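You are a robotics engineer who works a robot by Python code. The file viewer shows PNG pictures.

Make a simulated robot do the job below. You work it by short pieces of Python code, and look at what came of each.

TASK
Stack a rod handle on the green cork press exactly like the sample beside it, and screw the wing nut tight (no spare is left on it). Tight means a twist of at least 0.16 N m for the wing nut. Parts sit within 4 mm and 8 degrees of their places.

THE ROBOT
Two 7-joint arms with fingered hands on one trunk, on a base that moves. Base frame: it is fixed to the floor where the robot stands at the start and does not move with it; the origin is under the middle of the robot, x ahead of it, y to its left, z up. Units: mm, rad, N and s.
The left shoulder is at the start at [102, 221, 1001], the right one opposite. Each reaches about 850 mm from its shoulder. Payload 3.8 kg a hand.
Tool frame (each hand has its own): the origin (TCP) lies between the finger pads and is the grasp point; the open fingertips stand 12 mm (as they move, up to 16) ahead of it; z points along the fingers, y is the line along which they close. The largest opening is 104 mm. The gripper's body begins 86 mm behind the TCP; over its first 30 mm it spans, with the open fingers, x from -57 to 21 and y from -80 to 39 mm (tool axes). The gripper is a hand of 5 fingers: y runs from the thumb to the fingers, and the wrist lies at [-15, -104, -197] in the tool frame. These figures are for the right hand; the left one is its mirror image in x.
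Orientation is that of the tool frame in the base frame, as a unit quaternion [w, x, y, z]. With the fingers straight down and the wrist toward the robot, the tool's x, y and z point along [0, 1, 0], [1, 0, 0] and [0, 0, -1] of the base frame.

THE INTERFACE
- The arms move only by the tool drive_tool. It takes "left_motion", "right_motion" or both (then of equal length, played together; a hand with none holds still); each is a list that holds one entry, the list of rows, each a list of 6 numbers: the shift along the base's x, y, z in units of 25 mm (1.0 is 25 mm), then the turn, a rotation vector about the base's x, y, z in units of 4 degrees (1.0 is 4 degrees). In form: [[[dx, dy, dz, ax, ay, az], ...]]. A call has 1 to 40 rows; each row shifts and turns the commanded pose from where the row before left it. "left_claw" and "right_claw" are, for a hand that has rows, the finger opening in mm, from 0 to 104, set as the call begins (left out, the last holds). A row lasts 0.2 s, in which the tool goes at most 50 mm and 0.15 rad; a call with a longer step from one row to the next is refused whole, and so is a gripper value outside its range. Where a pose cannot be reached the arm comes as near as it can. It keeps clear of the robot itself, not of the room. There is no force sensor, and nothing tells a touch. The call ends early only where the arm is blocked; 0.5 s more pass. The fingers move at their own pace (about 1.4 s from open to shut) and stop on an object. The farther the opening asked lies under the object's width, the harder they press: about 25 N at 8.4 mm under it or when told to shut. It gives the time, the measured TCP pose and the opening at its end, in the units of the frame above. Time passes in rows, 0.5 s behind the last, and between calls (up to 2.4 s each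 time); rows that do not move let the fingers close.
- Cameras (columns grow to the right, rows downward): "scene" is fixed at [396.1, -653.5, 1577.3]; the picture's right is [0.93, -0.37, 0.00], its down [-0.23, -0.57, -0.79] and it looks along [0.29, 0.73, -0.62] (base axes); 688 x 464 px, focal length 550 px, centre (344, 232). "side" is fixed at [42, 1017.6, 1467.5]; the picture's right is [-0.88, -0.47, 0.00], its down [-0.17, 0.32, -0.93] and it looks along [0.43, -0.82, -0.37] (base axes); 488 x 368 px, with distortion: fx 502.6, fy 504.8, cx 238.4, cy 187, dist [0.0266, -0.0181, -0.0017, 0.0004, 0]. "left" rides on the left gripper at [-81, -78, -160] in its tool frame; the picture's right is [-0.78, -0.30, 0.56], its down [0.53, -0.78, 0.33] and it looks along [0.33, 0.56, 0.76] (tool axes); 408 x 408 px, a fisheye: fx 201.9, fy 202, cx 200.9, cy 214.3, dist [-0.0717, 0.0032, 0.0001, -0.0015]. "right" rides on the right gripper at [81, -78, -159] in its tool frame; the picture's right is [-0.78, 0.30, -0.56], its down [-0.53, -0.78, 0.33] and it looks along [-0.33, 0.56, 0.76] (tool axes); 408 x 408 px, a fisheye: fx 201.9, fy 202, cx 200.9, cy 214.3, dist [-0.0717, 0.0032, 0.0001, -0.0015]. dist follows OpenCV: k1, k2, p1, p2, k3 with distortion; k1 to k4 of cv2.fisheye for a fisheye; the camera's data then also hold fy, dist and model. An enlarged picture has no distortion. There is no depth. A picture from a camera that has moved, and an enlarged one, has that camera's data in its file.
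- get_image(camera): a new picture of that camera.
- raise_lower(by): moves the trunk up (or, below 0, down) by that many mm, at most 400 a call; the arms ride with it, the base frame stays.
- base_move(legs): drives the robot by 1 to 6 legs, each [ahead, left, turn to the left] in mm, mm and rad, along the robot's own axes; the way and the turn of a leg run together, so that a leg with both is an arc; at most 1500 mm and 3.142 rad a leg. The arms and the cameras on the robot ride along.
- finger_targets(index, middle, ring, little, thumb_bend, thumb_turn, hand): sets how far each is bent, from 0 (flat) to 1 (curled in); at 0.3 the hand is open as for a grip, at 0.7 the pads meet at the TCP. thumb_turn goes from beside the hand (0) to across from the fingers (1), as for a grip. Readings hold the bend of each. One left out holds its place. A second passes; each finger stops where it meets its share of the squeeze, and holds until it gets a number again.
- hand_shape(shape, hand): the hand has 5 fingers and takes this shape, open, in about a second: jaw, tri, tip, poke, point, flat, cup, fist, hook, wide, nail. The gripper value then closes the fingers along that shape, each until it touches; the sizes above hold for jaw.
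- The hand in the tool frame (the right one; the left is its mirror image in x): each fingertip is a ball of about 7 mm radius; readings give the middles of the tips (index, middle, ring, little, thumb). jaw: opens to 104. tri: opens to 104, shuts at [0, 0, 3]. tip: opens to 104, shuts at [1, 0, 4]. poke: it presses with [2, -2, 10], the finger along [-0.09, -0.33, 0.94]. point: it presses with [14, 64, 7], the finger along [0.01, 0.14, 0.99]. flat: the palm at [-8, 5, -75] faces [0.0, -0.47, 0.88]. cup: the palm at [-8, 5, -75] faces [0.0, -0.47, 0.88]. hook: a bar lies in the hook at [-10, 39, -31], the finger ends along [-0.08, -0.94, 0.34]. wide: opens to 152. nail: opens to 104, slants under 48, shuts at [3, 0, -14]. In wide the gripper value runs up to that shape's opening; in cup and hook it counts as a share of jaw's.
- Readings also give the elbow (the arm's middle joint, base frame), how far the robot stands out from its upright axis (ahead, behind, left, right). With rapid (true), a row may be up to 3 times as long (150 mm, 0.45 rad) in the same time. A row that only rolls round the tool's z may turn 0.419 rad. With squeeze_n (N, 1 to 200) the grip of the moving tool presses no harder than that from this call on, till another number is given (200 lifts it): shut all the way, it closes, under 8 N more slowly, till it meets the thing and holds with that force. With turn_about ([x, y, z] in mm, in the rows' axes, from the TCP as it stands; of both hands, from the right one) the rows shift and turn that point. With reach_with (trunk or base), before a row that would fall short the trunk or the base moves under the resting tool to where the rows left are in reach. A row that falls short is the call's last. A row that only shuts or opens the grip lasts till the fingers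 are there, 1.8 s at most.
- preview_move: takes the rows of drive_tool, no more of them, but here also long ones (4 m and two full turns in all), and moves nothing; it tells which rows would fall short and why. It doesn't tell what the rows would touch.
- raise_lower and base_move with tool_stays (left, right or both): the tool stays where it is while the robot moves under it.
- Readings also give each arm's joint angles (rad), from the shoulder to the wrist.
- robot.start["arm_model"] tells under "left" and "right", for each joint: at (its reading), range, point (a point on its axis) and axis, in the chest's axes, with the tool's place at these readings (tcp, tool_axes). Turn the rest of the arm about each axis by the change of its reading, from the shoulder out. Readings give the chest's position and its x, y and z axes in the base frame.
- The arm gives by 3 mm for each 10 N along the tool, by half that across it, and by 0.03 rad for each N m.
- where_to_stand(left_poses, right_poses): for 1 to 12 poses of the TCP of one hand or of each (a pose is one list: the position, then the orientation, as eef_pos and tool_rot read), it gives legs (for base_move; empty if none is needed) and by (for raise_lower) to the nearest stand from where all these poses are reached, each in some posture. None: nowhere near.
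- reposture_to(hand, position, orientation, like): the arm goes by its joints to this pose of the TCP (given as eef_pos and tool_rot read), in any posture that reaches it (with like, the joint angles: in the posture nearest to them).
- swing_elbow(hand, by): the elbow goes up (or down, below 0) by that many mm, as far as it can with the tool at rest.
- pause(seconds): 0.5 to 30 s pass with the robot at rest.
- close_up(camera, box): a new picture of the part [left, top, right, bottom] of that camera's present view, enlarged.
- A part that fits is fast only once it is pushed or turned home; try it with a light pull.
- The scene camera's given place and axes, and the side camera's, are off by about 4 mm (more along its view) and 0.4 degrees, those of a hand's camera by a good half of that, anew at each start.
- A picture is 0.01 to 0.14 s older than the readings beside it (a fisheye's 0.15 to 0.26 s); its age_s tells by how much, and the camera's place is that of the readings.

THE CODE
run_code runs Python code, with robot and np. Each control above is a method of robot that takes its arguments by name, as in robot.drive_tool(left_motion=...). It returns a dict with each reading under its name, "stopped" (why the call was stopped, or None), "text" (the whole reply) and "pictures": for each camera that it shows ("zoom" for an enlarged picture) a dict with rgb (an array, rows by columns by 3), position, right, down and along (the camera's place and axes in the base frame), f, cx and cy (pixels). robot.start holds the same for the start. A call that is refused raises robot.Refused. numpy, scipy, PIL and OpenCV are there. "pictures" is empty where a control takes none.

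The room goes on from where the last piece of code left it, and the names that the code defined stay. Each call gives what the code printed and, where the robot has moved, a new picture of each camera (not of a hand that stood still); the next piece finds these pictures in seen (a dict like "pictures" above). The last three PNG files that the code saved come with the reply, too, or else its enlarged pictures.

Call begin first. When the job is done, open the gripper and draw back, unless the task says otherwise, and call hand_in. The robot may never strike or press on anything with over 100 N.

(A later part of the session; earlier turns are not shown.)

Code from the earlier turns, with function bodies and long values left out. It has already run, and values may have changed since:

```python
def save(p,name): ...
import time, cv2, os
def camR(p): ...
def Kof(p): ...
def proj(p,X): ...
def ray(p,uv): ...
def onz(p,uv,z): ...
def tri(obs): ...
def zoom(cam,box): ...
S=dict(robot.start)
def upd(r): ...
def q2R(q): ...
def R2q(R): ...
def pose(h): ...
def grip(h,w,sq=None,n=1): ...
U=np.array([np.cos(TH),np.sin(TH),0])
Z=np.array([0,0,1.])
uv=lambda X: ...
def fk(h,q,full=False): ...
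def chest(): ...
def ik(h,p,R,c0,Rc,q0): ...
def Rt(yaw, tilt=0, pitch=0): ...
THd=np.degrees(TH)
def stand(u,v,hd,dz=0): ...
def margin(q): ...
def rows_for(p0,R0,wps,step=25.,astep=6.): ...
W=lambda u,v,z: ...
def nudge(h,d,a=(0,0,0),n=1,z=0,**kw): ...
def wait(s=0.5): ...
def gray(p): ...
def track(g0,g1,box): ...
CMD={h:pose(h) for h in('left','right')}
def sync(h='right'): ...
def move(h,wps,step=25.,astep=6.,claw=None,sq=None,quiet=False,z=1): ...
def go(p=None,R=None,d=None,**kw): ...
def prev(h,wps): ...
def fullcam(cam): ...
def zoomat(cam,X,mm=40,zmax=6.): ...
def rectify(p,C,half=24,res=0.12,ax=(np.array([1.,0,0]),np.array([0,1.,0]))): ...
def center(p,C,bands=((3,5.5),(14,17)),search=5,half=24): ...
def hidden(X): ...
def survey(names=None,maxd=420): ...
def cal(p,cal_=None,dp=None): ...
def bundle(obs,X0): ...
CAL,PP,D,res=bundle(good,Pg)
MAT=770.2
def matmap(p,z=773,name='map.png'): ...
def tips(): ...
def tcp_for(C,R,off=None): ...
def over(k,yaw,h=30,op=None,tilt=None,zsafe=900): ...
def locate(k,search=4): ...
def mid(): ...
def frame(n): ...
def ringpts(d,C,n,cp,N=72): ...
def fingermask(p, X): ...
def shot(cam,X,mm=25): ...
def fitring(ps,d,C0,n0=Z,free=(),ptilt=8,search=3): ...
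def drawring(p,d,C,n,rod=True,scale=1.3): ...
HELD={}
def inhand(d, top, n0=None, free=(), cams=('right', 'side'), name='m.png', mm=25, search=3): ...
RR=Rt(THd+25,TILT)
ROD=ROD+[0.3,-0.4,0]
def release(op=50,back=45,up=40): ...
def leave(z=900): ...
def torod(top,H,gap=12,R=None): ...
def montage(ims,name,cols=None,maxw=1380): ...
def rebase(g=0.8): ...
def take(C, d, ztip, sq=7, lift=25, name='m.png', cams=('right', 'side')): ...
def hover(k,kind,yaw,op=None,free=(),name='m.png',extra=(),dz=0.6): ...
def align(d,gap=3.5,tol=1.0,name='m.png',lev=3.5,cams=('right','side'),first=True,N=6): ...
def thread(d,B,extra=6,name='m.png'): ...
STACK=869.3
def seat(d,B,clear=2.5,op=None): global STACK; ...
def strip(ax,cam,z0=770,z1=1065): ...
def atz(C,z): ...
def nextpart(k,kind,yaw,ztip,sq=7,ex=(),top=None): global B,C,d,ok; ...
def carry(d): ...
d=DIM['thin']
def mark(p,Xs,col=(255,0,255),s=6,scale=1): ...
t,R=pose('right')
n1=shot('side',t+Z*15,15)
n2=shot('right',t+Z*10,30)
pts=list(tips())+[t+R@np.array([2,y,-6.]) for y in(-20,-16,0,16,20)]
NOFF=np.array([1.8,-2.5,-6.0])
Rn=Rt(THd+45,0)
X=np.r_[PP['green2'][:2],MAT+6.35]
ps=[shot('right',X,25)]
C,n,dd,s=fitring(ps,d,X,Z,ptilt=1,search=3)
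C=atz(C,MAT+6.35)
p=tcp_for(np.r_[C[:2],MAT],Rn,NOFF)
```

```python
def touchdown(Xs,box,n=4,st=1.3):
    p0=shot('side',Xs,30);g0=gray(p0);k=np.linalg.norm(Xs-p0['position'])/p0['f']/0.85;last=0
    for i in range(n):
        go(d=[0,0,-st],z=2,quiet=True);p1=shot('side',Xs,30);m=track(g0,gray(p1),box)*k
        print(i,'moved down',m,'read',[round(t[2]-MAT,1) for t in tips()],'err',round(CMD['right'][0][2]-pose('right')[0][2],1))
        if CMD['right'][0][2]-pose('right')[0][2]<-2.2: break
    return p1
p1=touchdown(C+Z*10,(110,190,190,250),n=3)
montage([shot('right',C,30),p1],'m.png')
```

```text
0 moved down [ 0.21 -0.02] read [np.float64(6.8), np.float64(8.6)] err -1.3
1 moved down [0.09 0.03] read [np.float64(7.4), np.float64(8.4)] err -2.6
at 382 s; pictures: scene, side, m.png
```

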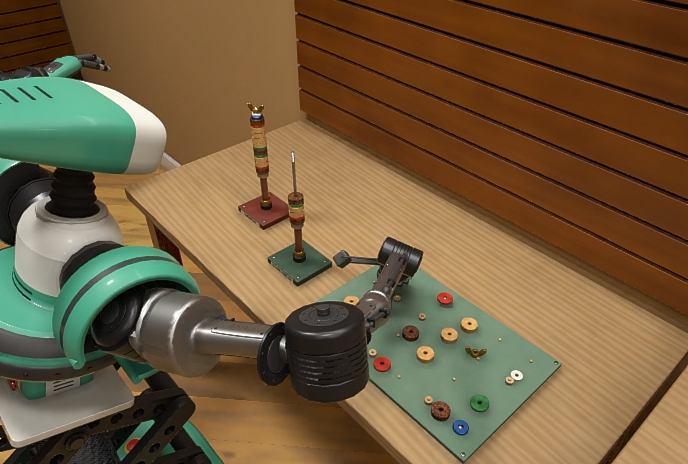

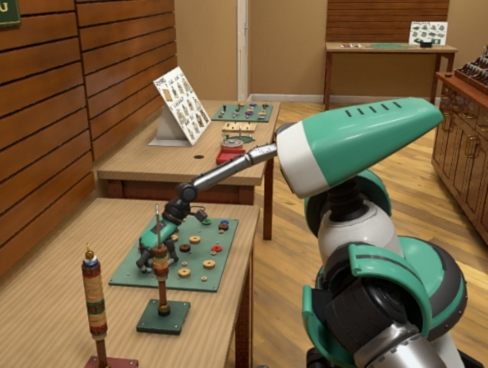

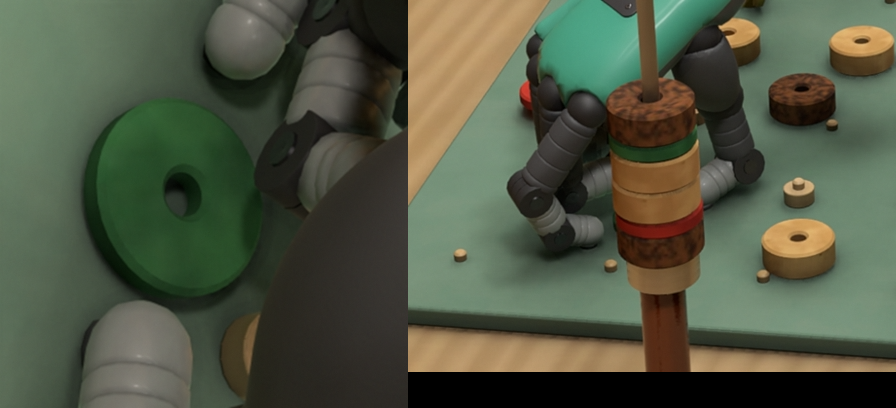

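```python
go(d=[0,0,1.3],z=1,quiet=True);t0_,R0_=pose('right');top=R0_.T@(C-t0_)
r=grip('right',0,sq=5,n=1);print(r['right_width'],r['right_fingertips'],r['t'])
pa=shot('right',C,30)
go(d=[0,0,16],step=8,z=3);print(S['right_fingertips'])
montage([pa,shot('right',C+Z*16,30),shot('side',C+Z*15,25)],'m.png')
```

```text
33.3 [[2.0, 21.8, -13.5], [-8.4, -4.4, -47.3], [-24.9, -7.2, -55.3], [-35.2, -7.6, -61.2], [1.6, -23.8, -14.6]] 383.0
right at [780.7  75.4 778.7] err [ 0.19  0.34 -0.8 ] [ 0.22 -0.05 -0.06] w 15.5 t 384.5
[[4.8, 5.4, -14.5], [-8.4, -4.4, -47.3], [-24.9, -7.2, -55.3], [-37.0, -8.4, -62.1], [0.8, -25.0, -14.8]]
at 385 s; pictures: scene, right, side, m.png
```

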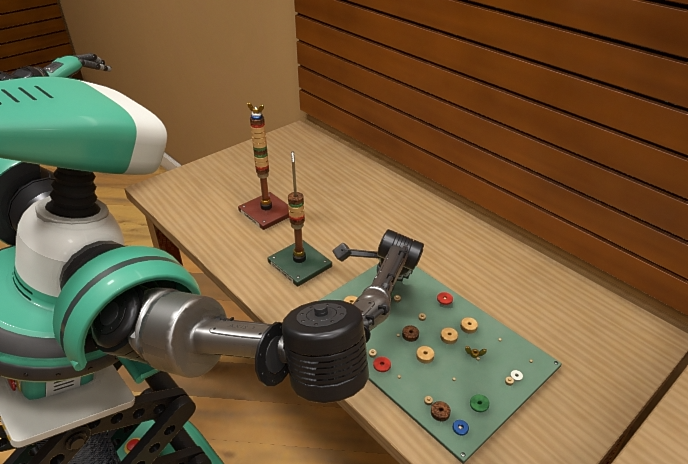

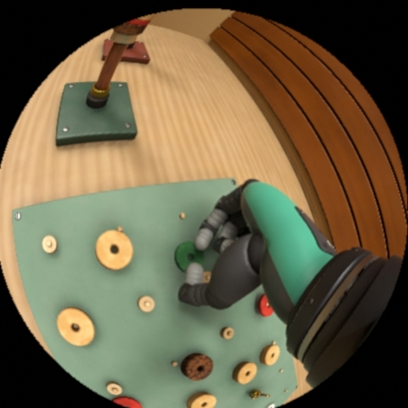

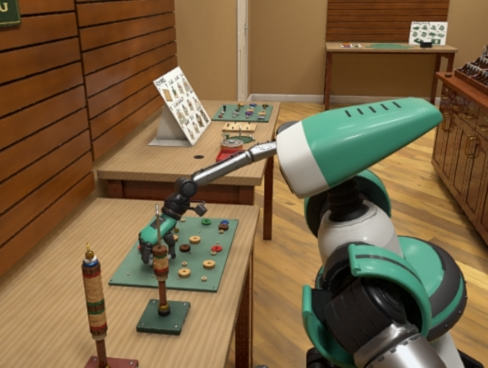

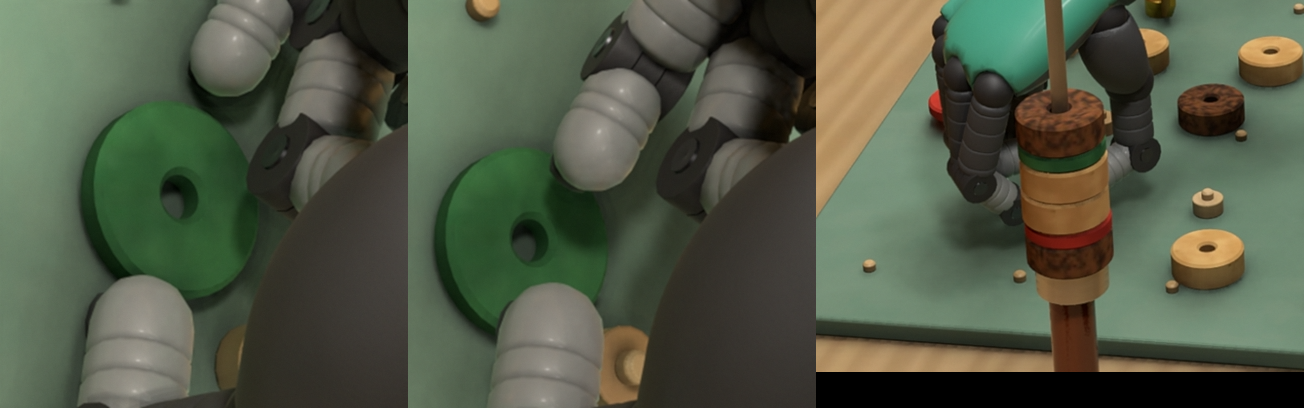

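```python
r=grip('right',43,n=4)
ps=[shot('right',X,25)]
C,n,dd,s=fitring(ps,d,X,Z,ptilt=1,search=3);C=atz(C,MAT+6.35);print(C-X,s)
p=tcp_for(np.r_[C[:2],MAT],Rn,NOFF)
move('right',[(p+Z*4,None,5),(p-Z*0.5,None,2)],z=2)
print([round(t[2]-MAT,1) for t in tips()]);t0_,R0_=pose('right');top=R0_.T@(C-t0_)
r=grip('right',0,sq=5,n=6);print(r['right_width'],r['right_fingertips'],r['t'])
montage([shot('right',C,30),shot('side',C+Z*10,25)],'m.png')
```

```text
[-2.04 -3.14  0.  ] 0.5236866127704605
right at [775.9  70.6 764.8] err [ 2.29  0.1  -1.1 ] [ 0.11 -0.02 -0.06] w 42.9 t 388.3
[np.float64(8.4), np.float64(8.5)]
26.2 [[3.1, 20.1, -14.6], [-9.1, -4.4, -52.0], [-24.0, -7.5, -60.9], [-36.4, -7.7, -66.7], [3.3, -21.9, -15.3]] 390.0
at 390 s; pictures: scene, right, side, m.png
```

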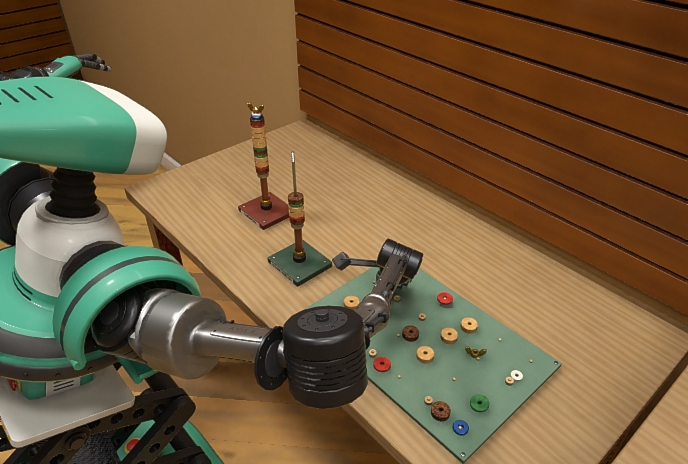

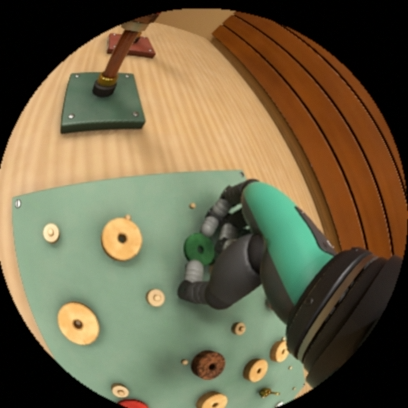

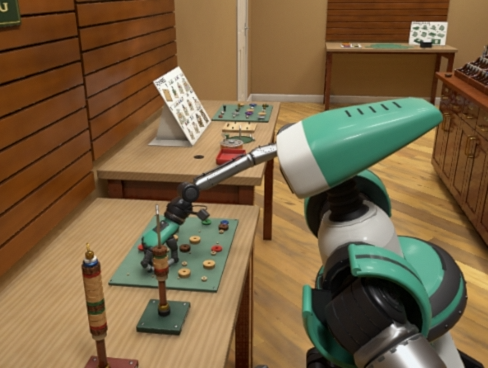

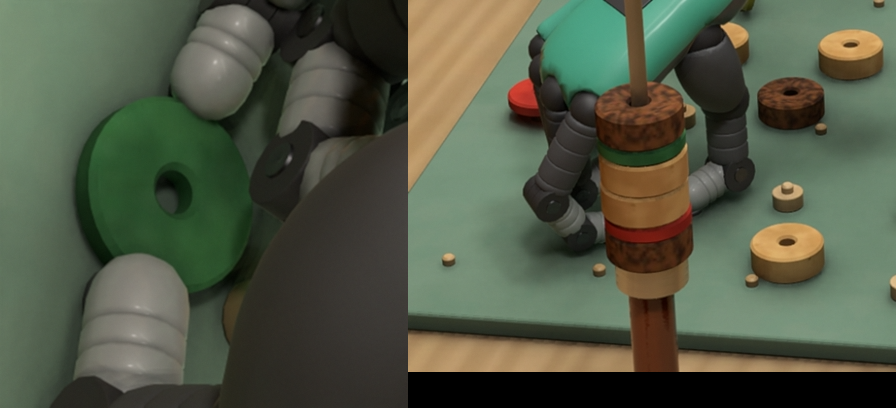

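```python
go(d=[0,0,16],step=8,z=4);print(S['right_fingertips'])
montage([shot('right',C+Z*16,30),shot('side',C+Z*15,25)],'m.png')
```

```text
right at [777.5  70.5 778.8] err [0.69 0.2  0.9 ] [ 0.22 -0.05 -0.06] w 25.7 t 391.4
[[3.1, 20.1, -14.6], [-8.6, -3.1, -56.7], [-25.7, -5.4, -63.8], [-37.2, -6.1, -69.2], [1.4, -22.4, -15.5]]
at 391 s; pictures: scene, right, side, m.png
```

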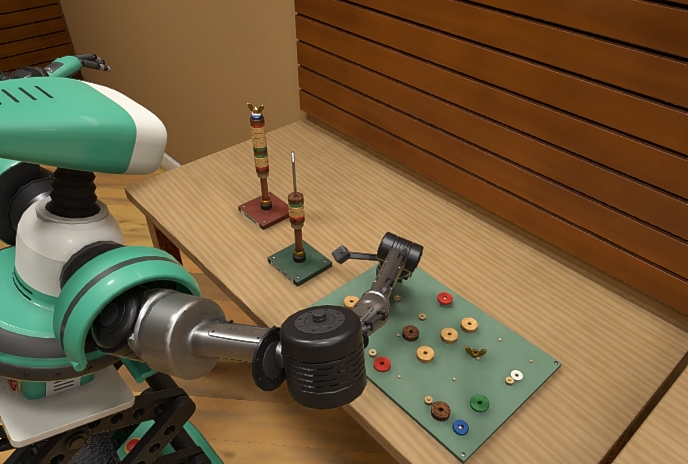

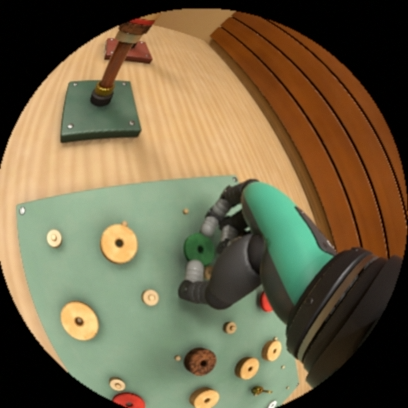

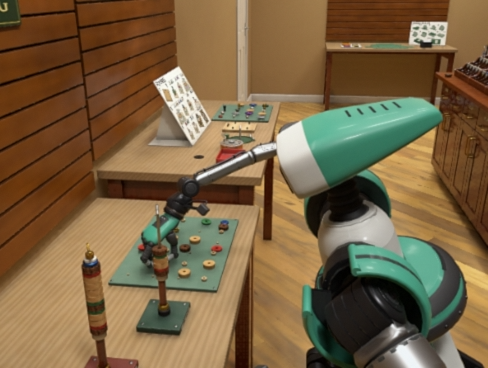

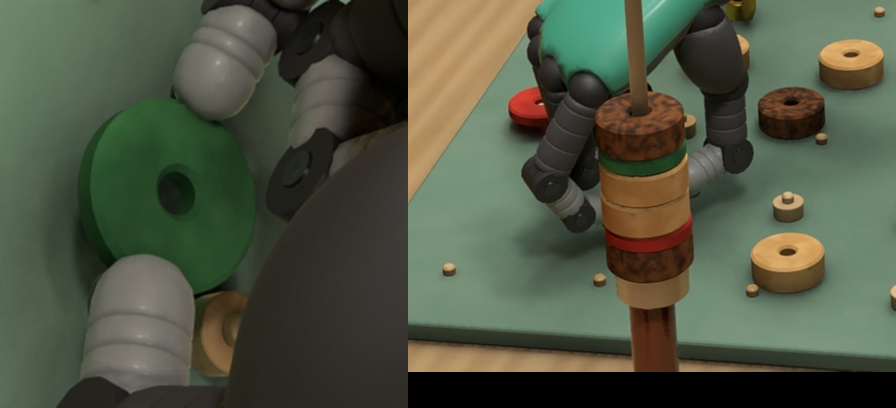

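```python
def fingermask(p,X):
    cp=np.array(p['position']);t,R=p['tool'];f=np.array(p['tips']);m=np.ones(len(X))
    backs=((np.array([0.1,0.45,-0.9]),np.array([0,-0.55,-0.83])) if f[0][2]>-5 else (np.array([0,0.95,-0.3]),np.array([0,-0.97,-0.25])))
    for c,back in zip((f[0],f[4]),backs):
        for s in(-2,4,10,16):
            c3=t+R@(c+s*back+[0,-1.5,0]);d=X-cp;L=np.linalg.norm(d,axis=1);d=d/L[:,None];al=d@(c3-cp);pe=np.linalg.norm(np.cross(d,c3-cp),axis=1)
            m[(pe<8)&(al<L+2)]=0
    return m
go(d=U*45+Z*8,step=10,z=2,quiet=True)
inhand(d,top,name=None);h1=HELD['ps'][0]
wait(4)
inhand(d,HELD['top'],HELD['n']);print(track(gray(h1),gray(HELD['ps'][0]),(150,150,260,250)))
```

```text
score 1.03 moved [-3.89  0.38 -0.18] tilt(deg x,y) [-4.76 -2.5 ] bottom-rod [ 171.24 -151.16 -254.57] {}
score 1.05 moved [-0.46 -0.89  0.02] tilt(deg x,y) [-3.15 -6.4 ] bottom-rod [ 170.6  -151.62 -254.52] {}
[18.98  8.59]
at 397 s; pictures: scene, right, side, m.png
```

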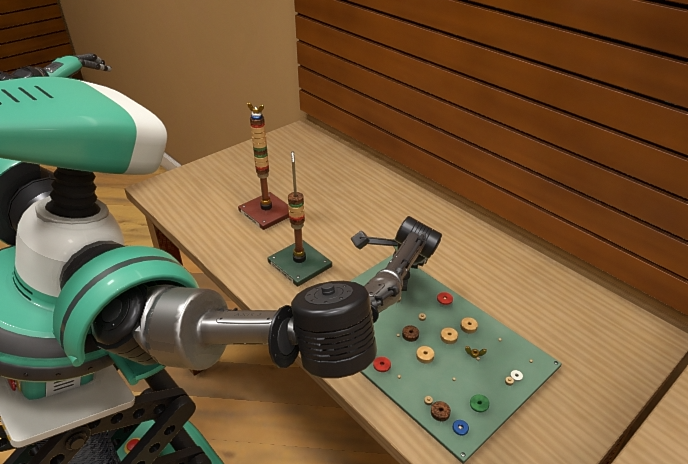

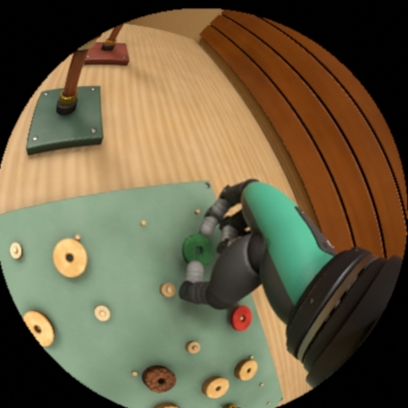

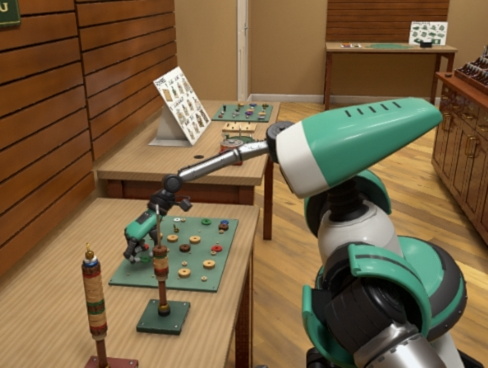

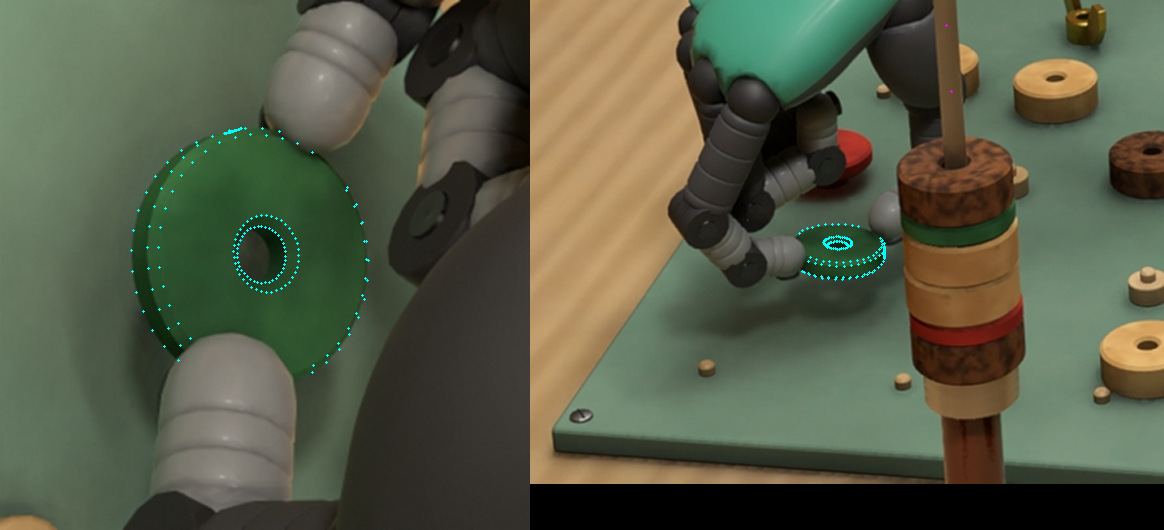

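```python
torod(HELD['top'],d['H'],R=Rt(THd+20,0))
B=inhand(d,HELD['top'],HELD['n'])
```

```text
score 1.18 moved [ 4.18 -1.27 -0.74] tilt(deg x,y) [-6.25 -0.21] bottom-rod [ 3.04 -1.96 10.93] {}
at 403 s; pictures: scene, right, side, m.png
```

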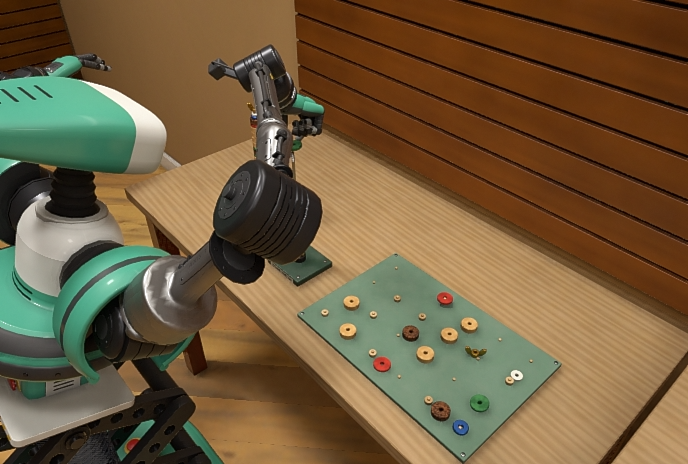

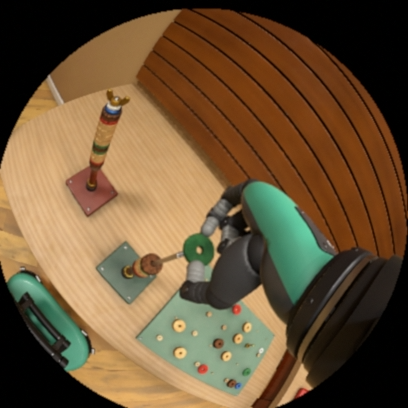

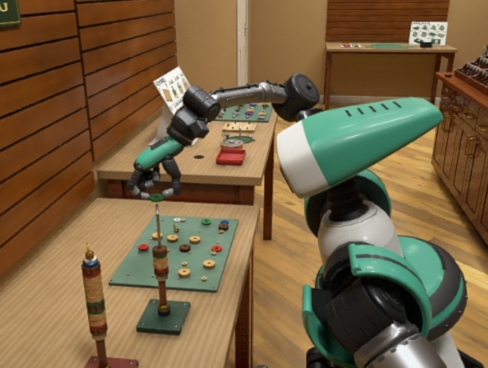

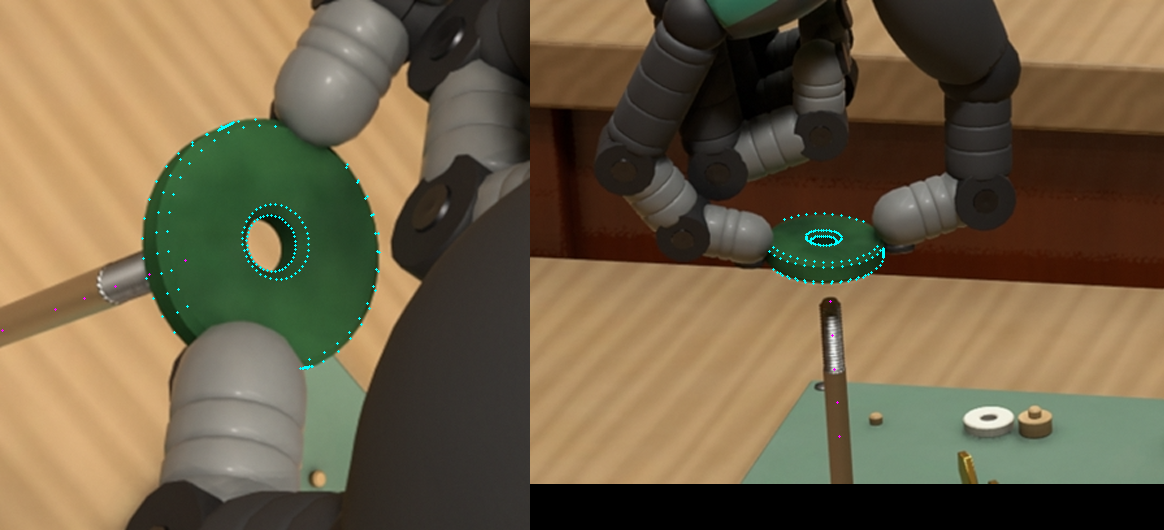

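```python
B=align(d,lev=3,tol=0.75,first=False,N=8)
B,ok=thread(d,B,extra=8)
```

```text
score 1.18 moved [ 0.05 -0.02 -0.03] tilt(deg x,y) [-6.13 -0.04] bottom-rod [ 3.07 -2.   10.9 ] {}
score 1.10 moved [-3.6  -1.38  0.47] tilt(deg x,y) [-1.51 -1.13] bottom-rod [-1.32 -0.73  4.48] {}
score 1.12 moved [0.32 0.29 0.07] tilt(deg x,y) [-0.92 -0.77] bottom-rod [-1.07 -0.48  4.54] {}
score 1.06 moved [-1.48  0.64  1.08] tilt(deg x,y) [ 0.49 -0.4 ] bottom-rod [-1.61  0.32  4.72] {}
score 1.19 moved [ 1.04  0.03 -1.44] tilt(deg x,y) [-0.52 -1.03] bottom-rod [1.74 0.72 3.49] {}
score 1.18 moved [1.49 1.47 0.92] tilt(deg x,y) [-1.39 -1.07] bottom-rod [ 1.23 -0.2   2.9 ] {}
score 1.18 moved [-0.09 -2.25 -0.47] tilt(deg x,y) [-2.17 -1.38] bottom-rod [ 0.62 -0.52  2.53] {}
score 1.18 moved [-0.    0.15  0.18] tilt(deg x,y) [-2.   -1.36] bottom-rod [ 0.5  -0.37  2.61] {}
score 1.22 moved [-1.26  0.77 -0.25] tilt(deg x,y) [-1.1  -1.51] bottom-rod [ -0.6    0.38 -13.73] {}
went 16.3 of 17.0
at 412 s; pictures: scene, right, side, m.png
```

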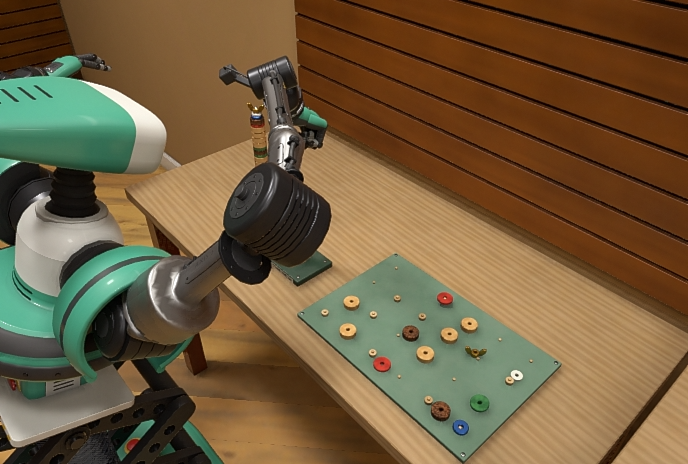

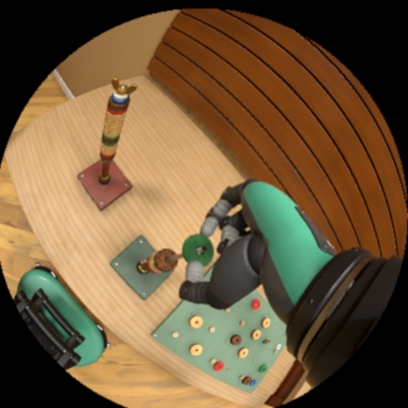

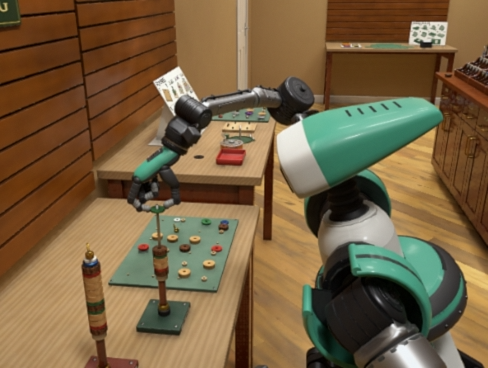

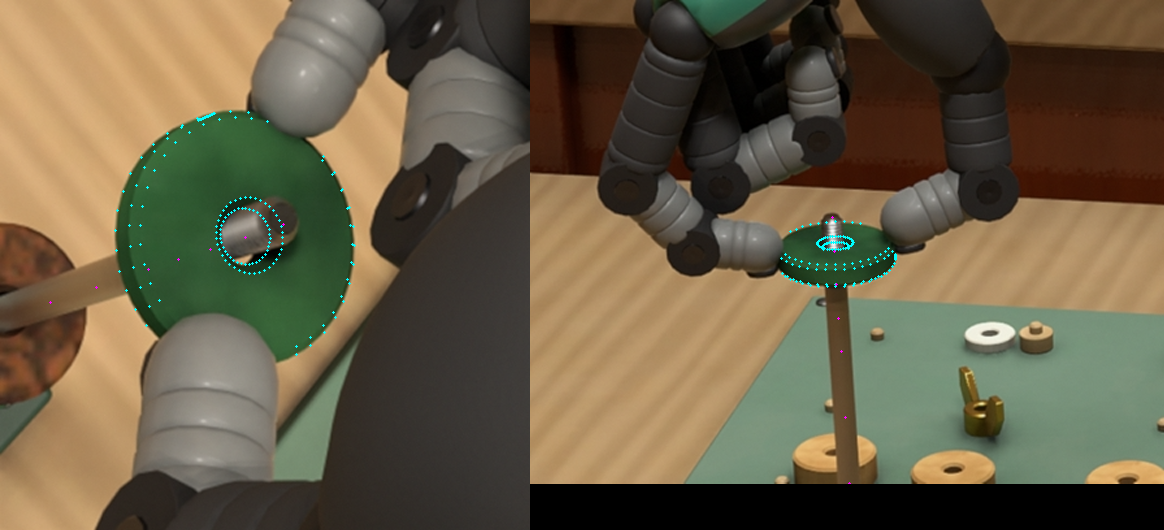

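```python
go(d=[0,0,-12],step=3,z=1,quiet=True)
grip('right',46,n=4)
go(d=[0,0,50],step=10,quiet=True)
go(W(690,-110,1090),RR,quiet=True)
upd(robot.hand_shape(shape='tip',hand='right'));grip('right',46,n=2)
C0=np.r_[ROD[:2],STACK+6.35];ps=[shot('right',C0,25),shot('side',C0-Z*10,25)]
C,n,dd,s=fitring(ps,d,C0,Z,ptilt=2,search=1.5);print(C-C0,n,s);STACK+=6.35;print(STACK)
montage(ps,'m.png')
```

```text
[ 0.24 -1.28 -0.56] [ 0.01 -0.01  1.  ] 1.0370825912994541
951.9500000000002
at 420 s; pictures: scene, right, side, m.png
```

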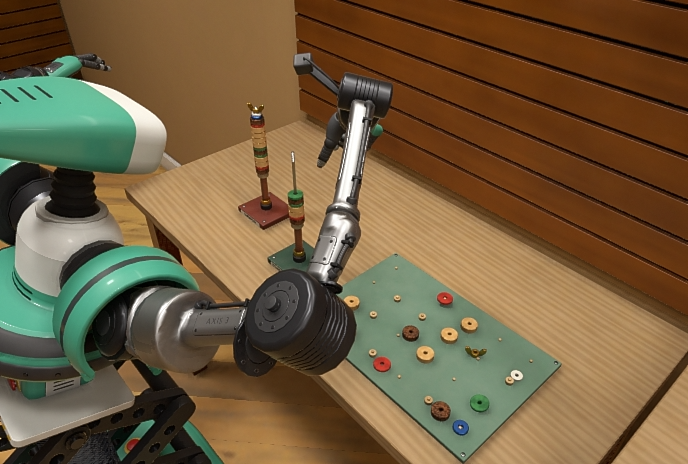

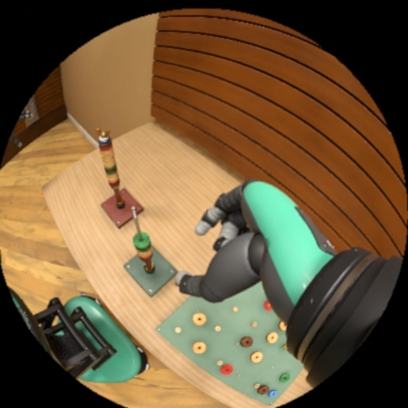

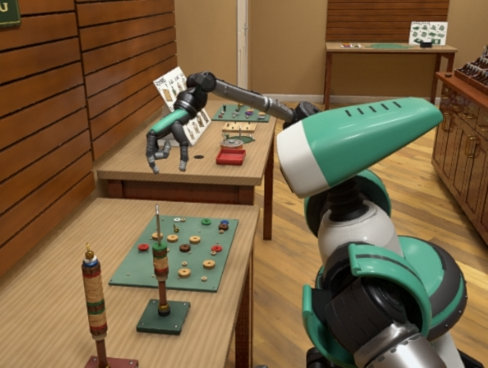

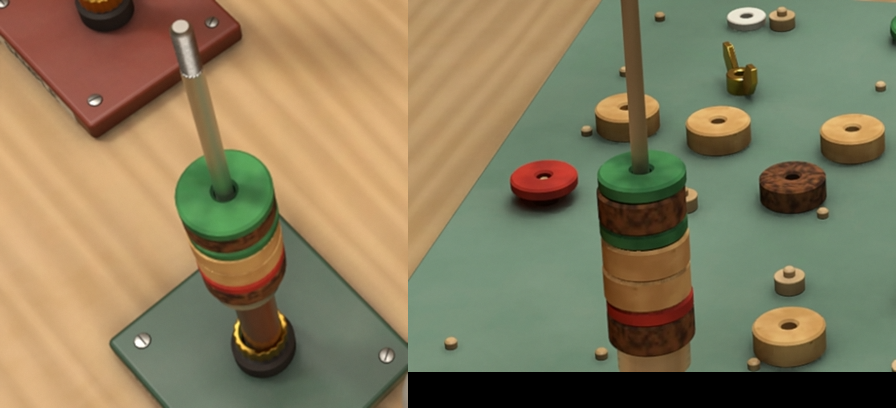

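```python
nextpart('cork3','cork',25,9.2)
```

```text
right at [701.6  68.7 811.4] err [1.61 0.97 2.05] [-0.15  0.04  0.  ] w 46.4 t 423.4
cork3 off [0.27 0.06 0.45] top 13.3 {'R': np.float64(15.98), 'H': np.float64(13.1)} 1.27
use [0.41 0.22 0.49]
tips z [np.float64(9.6), np.float64(10.1)] err [-0.08  0.39 -0.35]
w 27.8 [0.6, 19.4, 3.8] [-0.2, -22.3, 2.9]
score 1.21 moved [ 1.57 -0.04  1.17] tilt(deg x,y) [0.42 0.08] bottom-rod [  57.33 -168.15 -251.53] {}
score 1.12 moved [-2.    0.19 -1.07] tilt(deg x,y) [0.36 0.06] bottom-rod [-1.16 -0.46 11.  ] {}
score 1.25 moved [0.67 0.11 1.37] tilt(deg x,y) [-0.33 -0.21] bottom-rod [ 0.76 -0.29  3.67] {}
score 0.99 moved [-1.29 -0.5  -0.76] tilt(deg x,y) [ 2.23 -0.64] bottom-rod [ -1.99  -0.2  -18.28] {}
went 22.0 of 22.4
at 437 s; pictures: scene, right, side, m.png, m0.png
```

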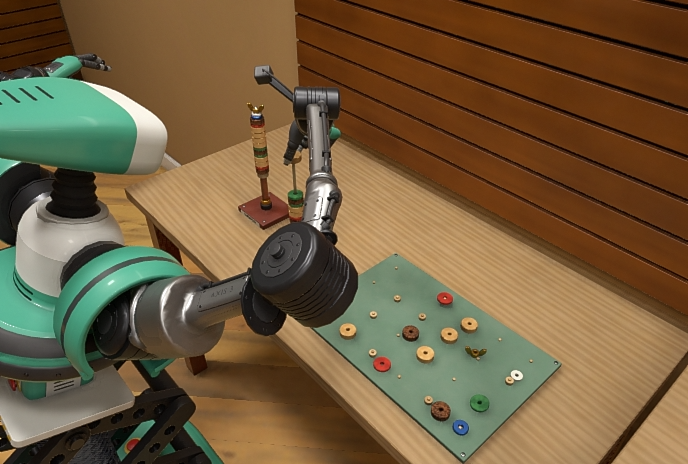

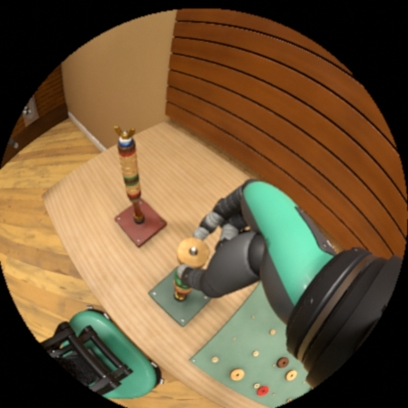

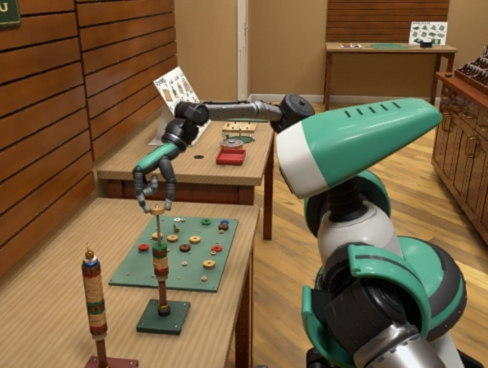

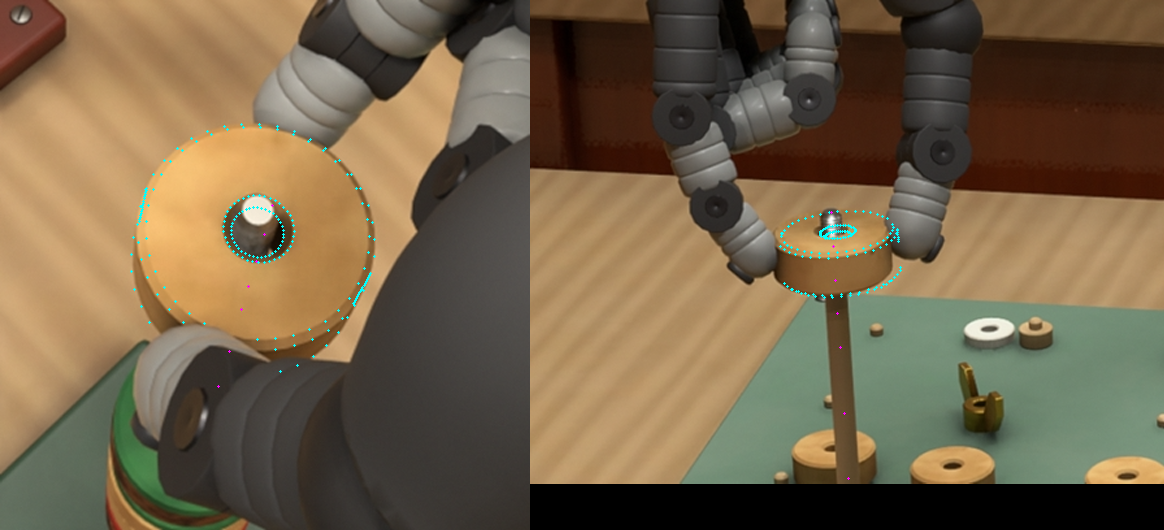

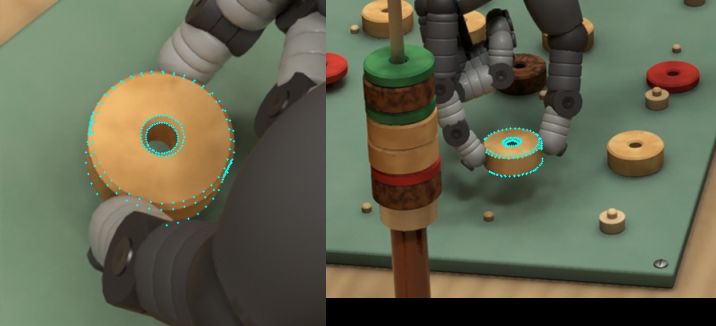

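```python
ex=seat(d,B)
nextpart('cork4','cork',25,9.2,ex=ex)
```

```text
seated: off [ 0.66  0.14 -0.23] top 964.4 tilt [-0.04  0.31] 1.1
right at [670.1   1.  814.4] err [-1.69  1.58 -0.95] [-0.13  0.03  0.11] w 44.9 t 446.8
cork4 off [-0.45  0.09  0.42] top 13.3 {'R': np.float64(15.95), 'H': np.float64(13.04)} 1.26
use [-0.32  0.25  0.44]
tips z [np.float64(9.3), np.float64(10.1)] err [ 1.29 -0.17 -0.05]
w 21.7 [0.0, 17.6, 4.8] [0.4, -25.0, 3.0]
score 1.19 moved [-0.56 -2.59  0.53] tilt(deg x,y) [ 0.01 -0.42] bottom-rod [  19.16 -236.36 -253.67] {}
Traceback (most recent call last):
  File "code70", line 3, in <module>
    nextpart('cork4','cork',25,9.2,ex=ex)
    ~~~~~~~~^^^^^^^^^^^^^^^^^^^^^^^^^^^^^
  File "code49", line 8, in nextpart
    try: B,ok=carry(d)
              ~~~~~^^^
  File "code52", line 4, in carry
    assert S['right_width']>2*d['R']-10,'not held'
           ^^^^^^^^^^^^^^^^^^^^^^^^^^^^
AssertionError: not held
at 451 s; pictures: scene, right, side, m0.png
```

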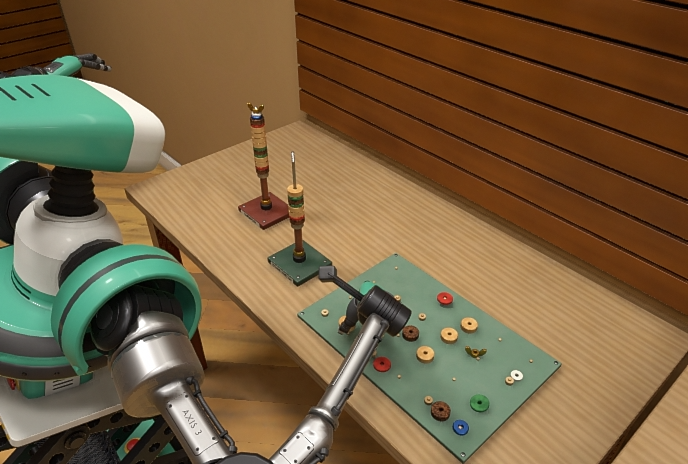

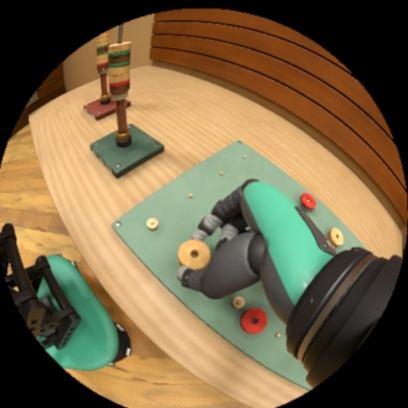

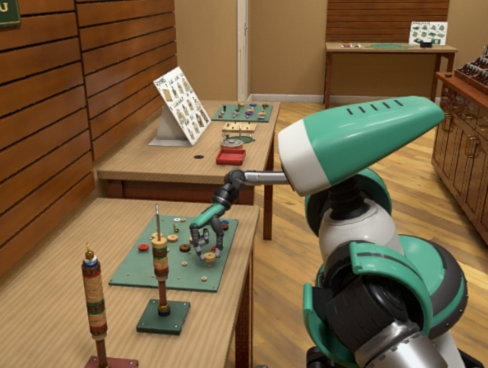

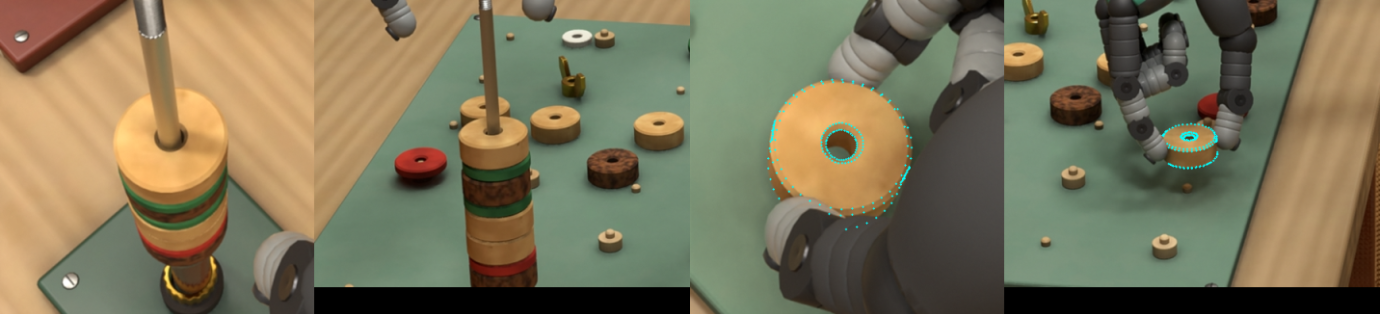

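```python
def span(): f=S['right_fingertips'];return f[0][1]-f[4][1]-14
def carry(d):
    assert span()>2*d['R']-7,'not held'
    torod(HELD['top'],d['H']);B=align(d,lev=5.5);return thread(d,B)
B,ok=carry(d)
```

```text
score 1.05 moved [-2.84 -0.62 -0.36] tilt(deg x,y) [0.9  0.04] bottom-rod [-3.08  0.31  9.88] {}
score 1.15 moved [ 3.01 -0.67 -0.41] tilt(deg x,y) [0.52 0.4 ] bottom-rod [ 1.21 -0.73  4.17] {}
score 1.15 moved [-0.6   1.97  1.07] tilt(deg x,y) [0.35 0.16] bottom-rod [-0.26  0.9   4.22] {}
score 1.15 moved [-0.6   0.25 -0.47] tilt(deg x,y) [-0.46  1.28] bottom-rod [  0.43   0.4  -18.64] {}
went 22.9 of 22.9
at 460 s; pictures: scene, right, side, m.png
```

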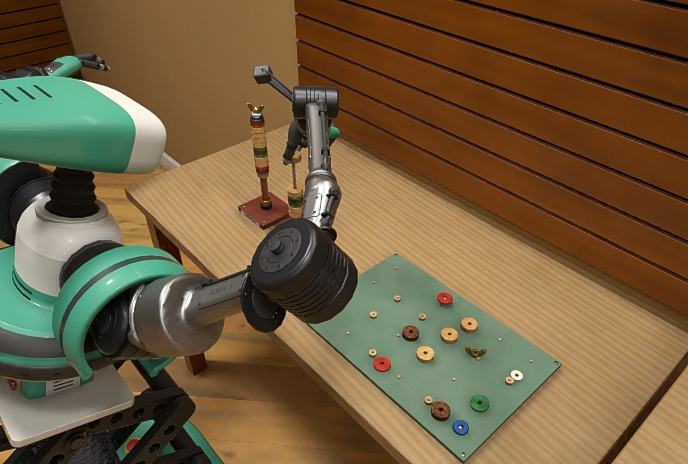

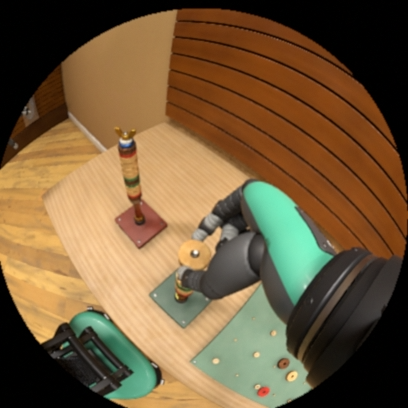

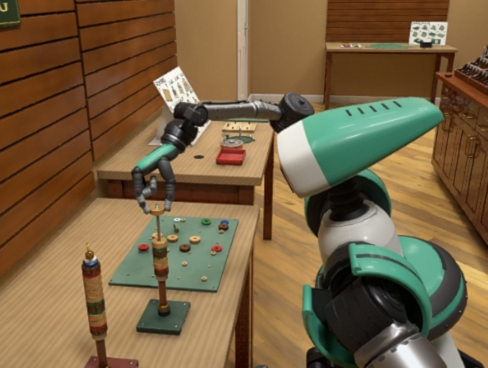

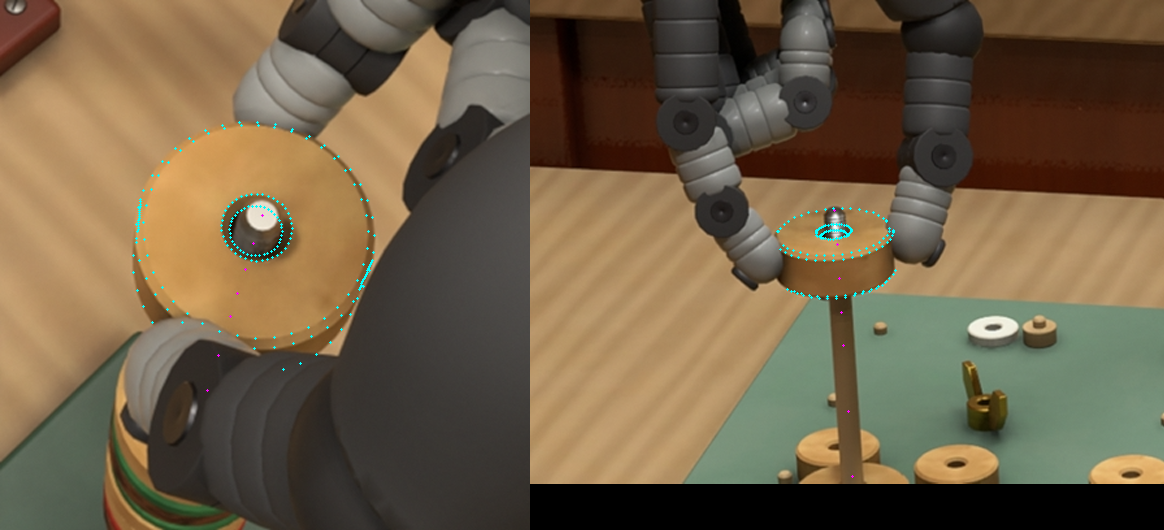

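```python
ex=seat(d,B)
nextpart('cork7','cork',0,9.2,ex=ex)
```

```text
seated: off [-0.61  1.17  0.43] top 977.8 tilt [ 0.01 -0.  ] 1.03
right at [ 777.6 -102.   812.9] err [ 1.21 -0.81  0.55] [-0.07 -0.11 -0.21] w 46.5 t 470.6
cork7 off [-0.55  0.47  0.63] top 13.5 {'R': np.float64(15.9), 'H': np.float64(12.98)} 1.27
use [-0.29  0.59  0.43]
tips z [np.float64(8.4), np.float64(9.1)] err [-0.18 -0.12  0.85]
w 29.0 [0.4, 21.6, 4.2] [0.7, -22.1, 3.1]
score 1.16 moved [ 2.49 -0.85  0.41] tilt(deg x,y) [0.65 0.17] bottom-rod [ 132.14 -339.29 -252.29] {}
score 1.21 moved [-0.84 -1.03 -0.86] tilt(deg x,y) [0.47 0.08] bottom-rod [-1.89  0.35 10.04] {}
score 1.22 moved [ 0.97 -0.82 -0.05] tilt(deg x,y) [-0.59 -0.35] bottom-rod [ 1.21 -0.17  2.89] {}
score 1.19 moved [ 1.21  1.63 -0.15] tilt(deg x,y) [-0.59 -0.21] bottom-rod [ 0.12 -0.17  2.74] {}
score 1.01 moved [-0.97 -1.92  0.89] tilt(deg x,y) [2.58 0.4 ] bottom-rod [ -0.36  -0.93 -16.66] {}
went 19.4 of 21.4
at 485 s; pictures: scene, right, side, m.png, m0.png
```

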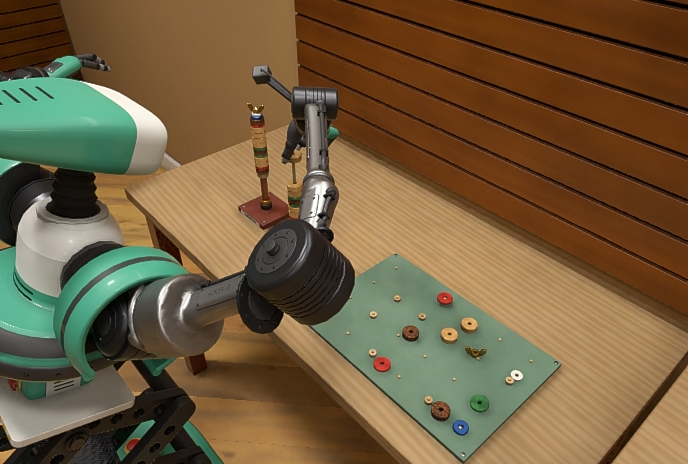

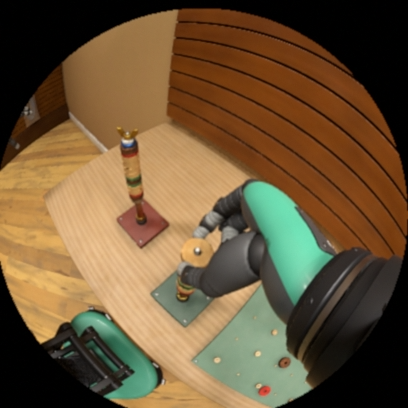

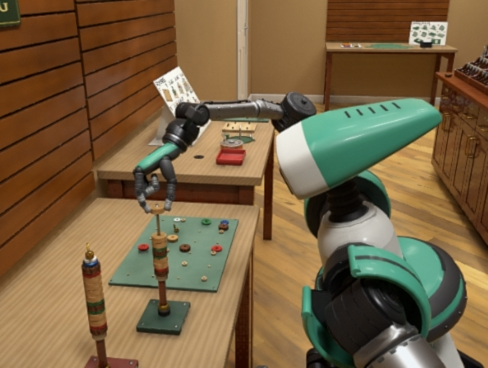

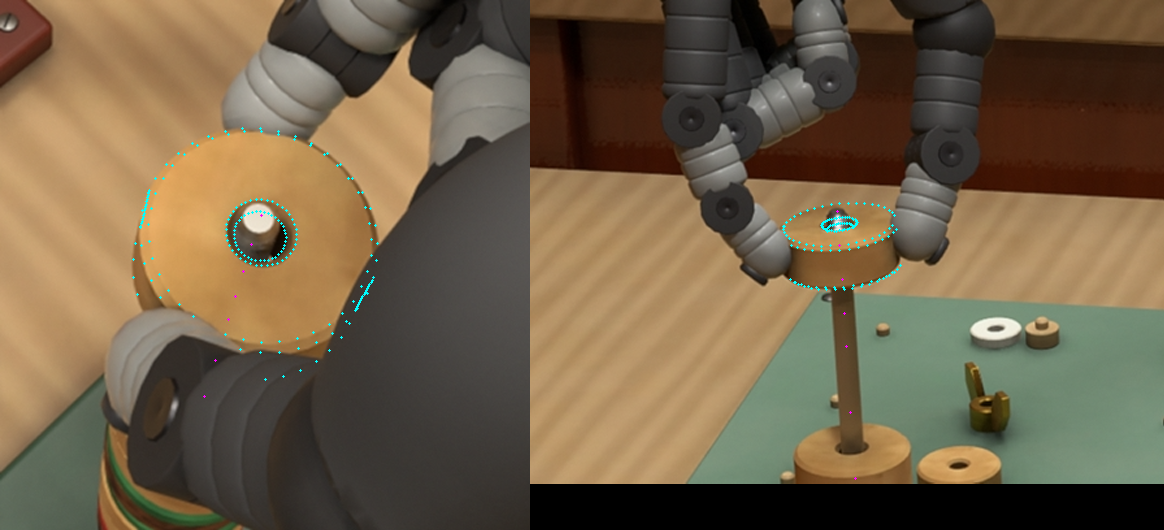

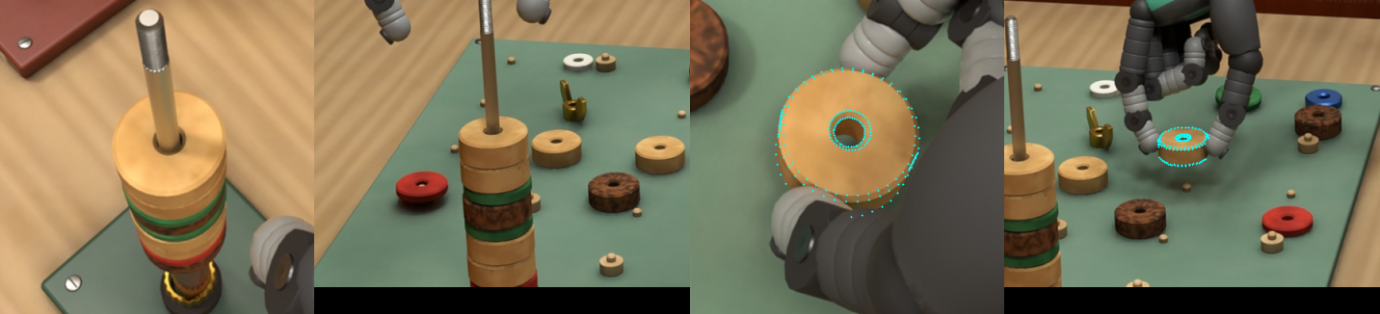

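```python
ex=seat(d,B)
leave(STACK+30)
WN=W(764,-418,782)
w1=shot('scene',WN,10);w2=shot('side',WN,10)
move('right',[(W(770,-450,890),Rt(THd+5,20),35)],z=4)
w3=shot('right',WN,10)
def crop(p,X,h,scale):
    u=proj(p,X)[0].round().astype(int);q=dict(p);x0,y0=max(u[0]-h,0),max(u[1]-h,0)
    q['rgb']=cv2.resize(np.asarray(p['rgb']).astype(np.uint8)[y0:y0+2*h,x0:x0+2*h],None,fx=scale,fy=scale,interpolation=cv2.INTER_CUBIC)
    q['cx']=(p['cx']-x0)*scale;q['cy']=(p['cy']-y0)*scale;q['f']=p['f']*scale;q.pop('fy',None);return q
wc=[crop(w1,WN,90,2.5),crop(w2,WN,60,3.75),crop(w3,WN,150,1.5)]
montage(wc,'m.png');montage(ex,'m0.png')
```

```text
seated: off [-1.35  0.44 -0.09] top 990.0 tilt [-0.05 -0.14] 0.92
right at [ 878.  -152.1  887.1] err [ 0.4  -2.23  2.9 ] [-0.22  0.1   0.07] w 48.8 t 495.2
at 495 s; pictures: scene, right, side, m.png, m0.png
```

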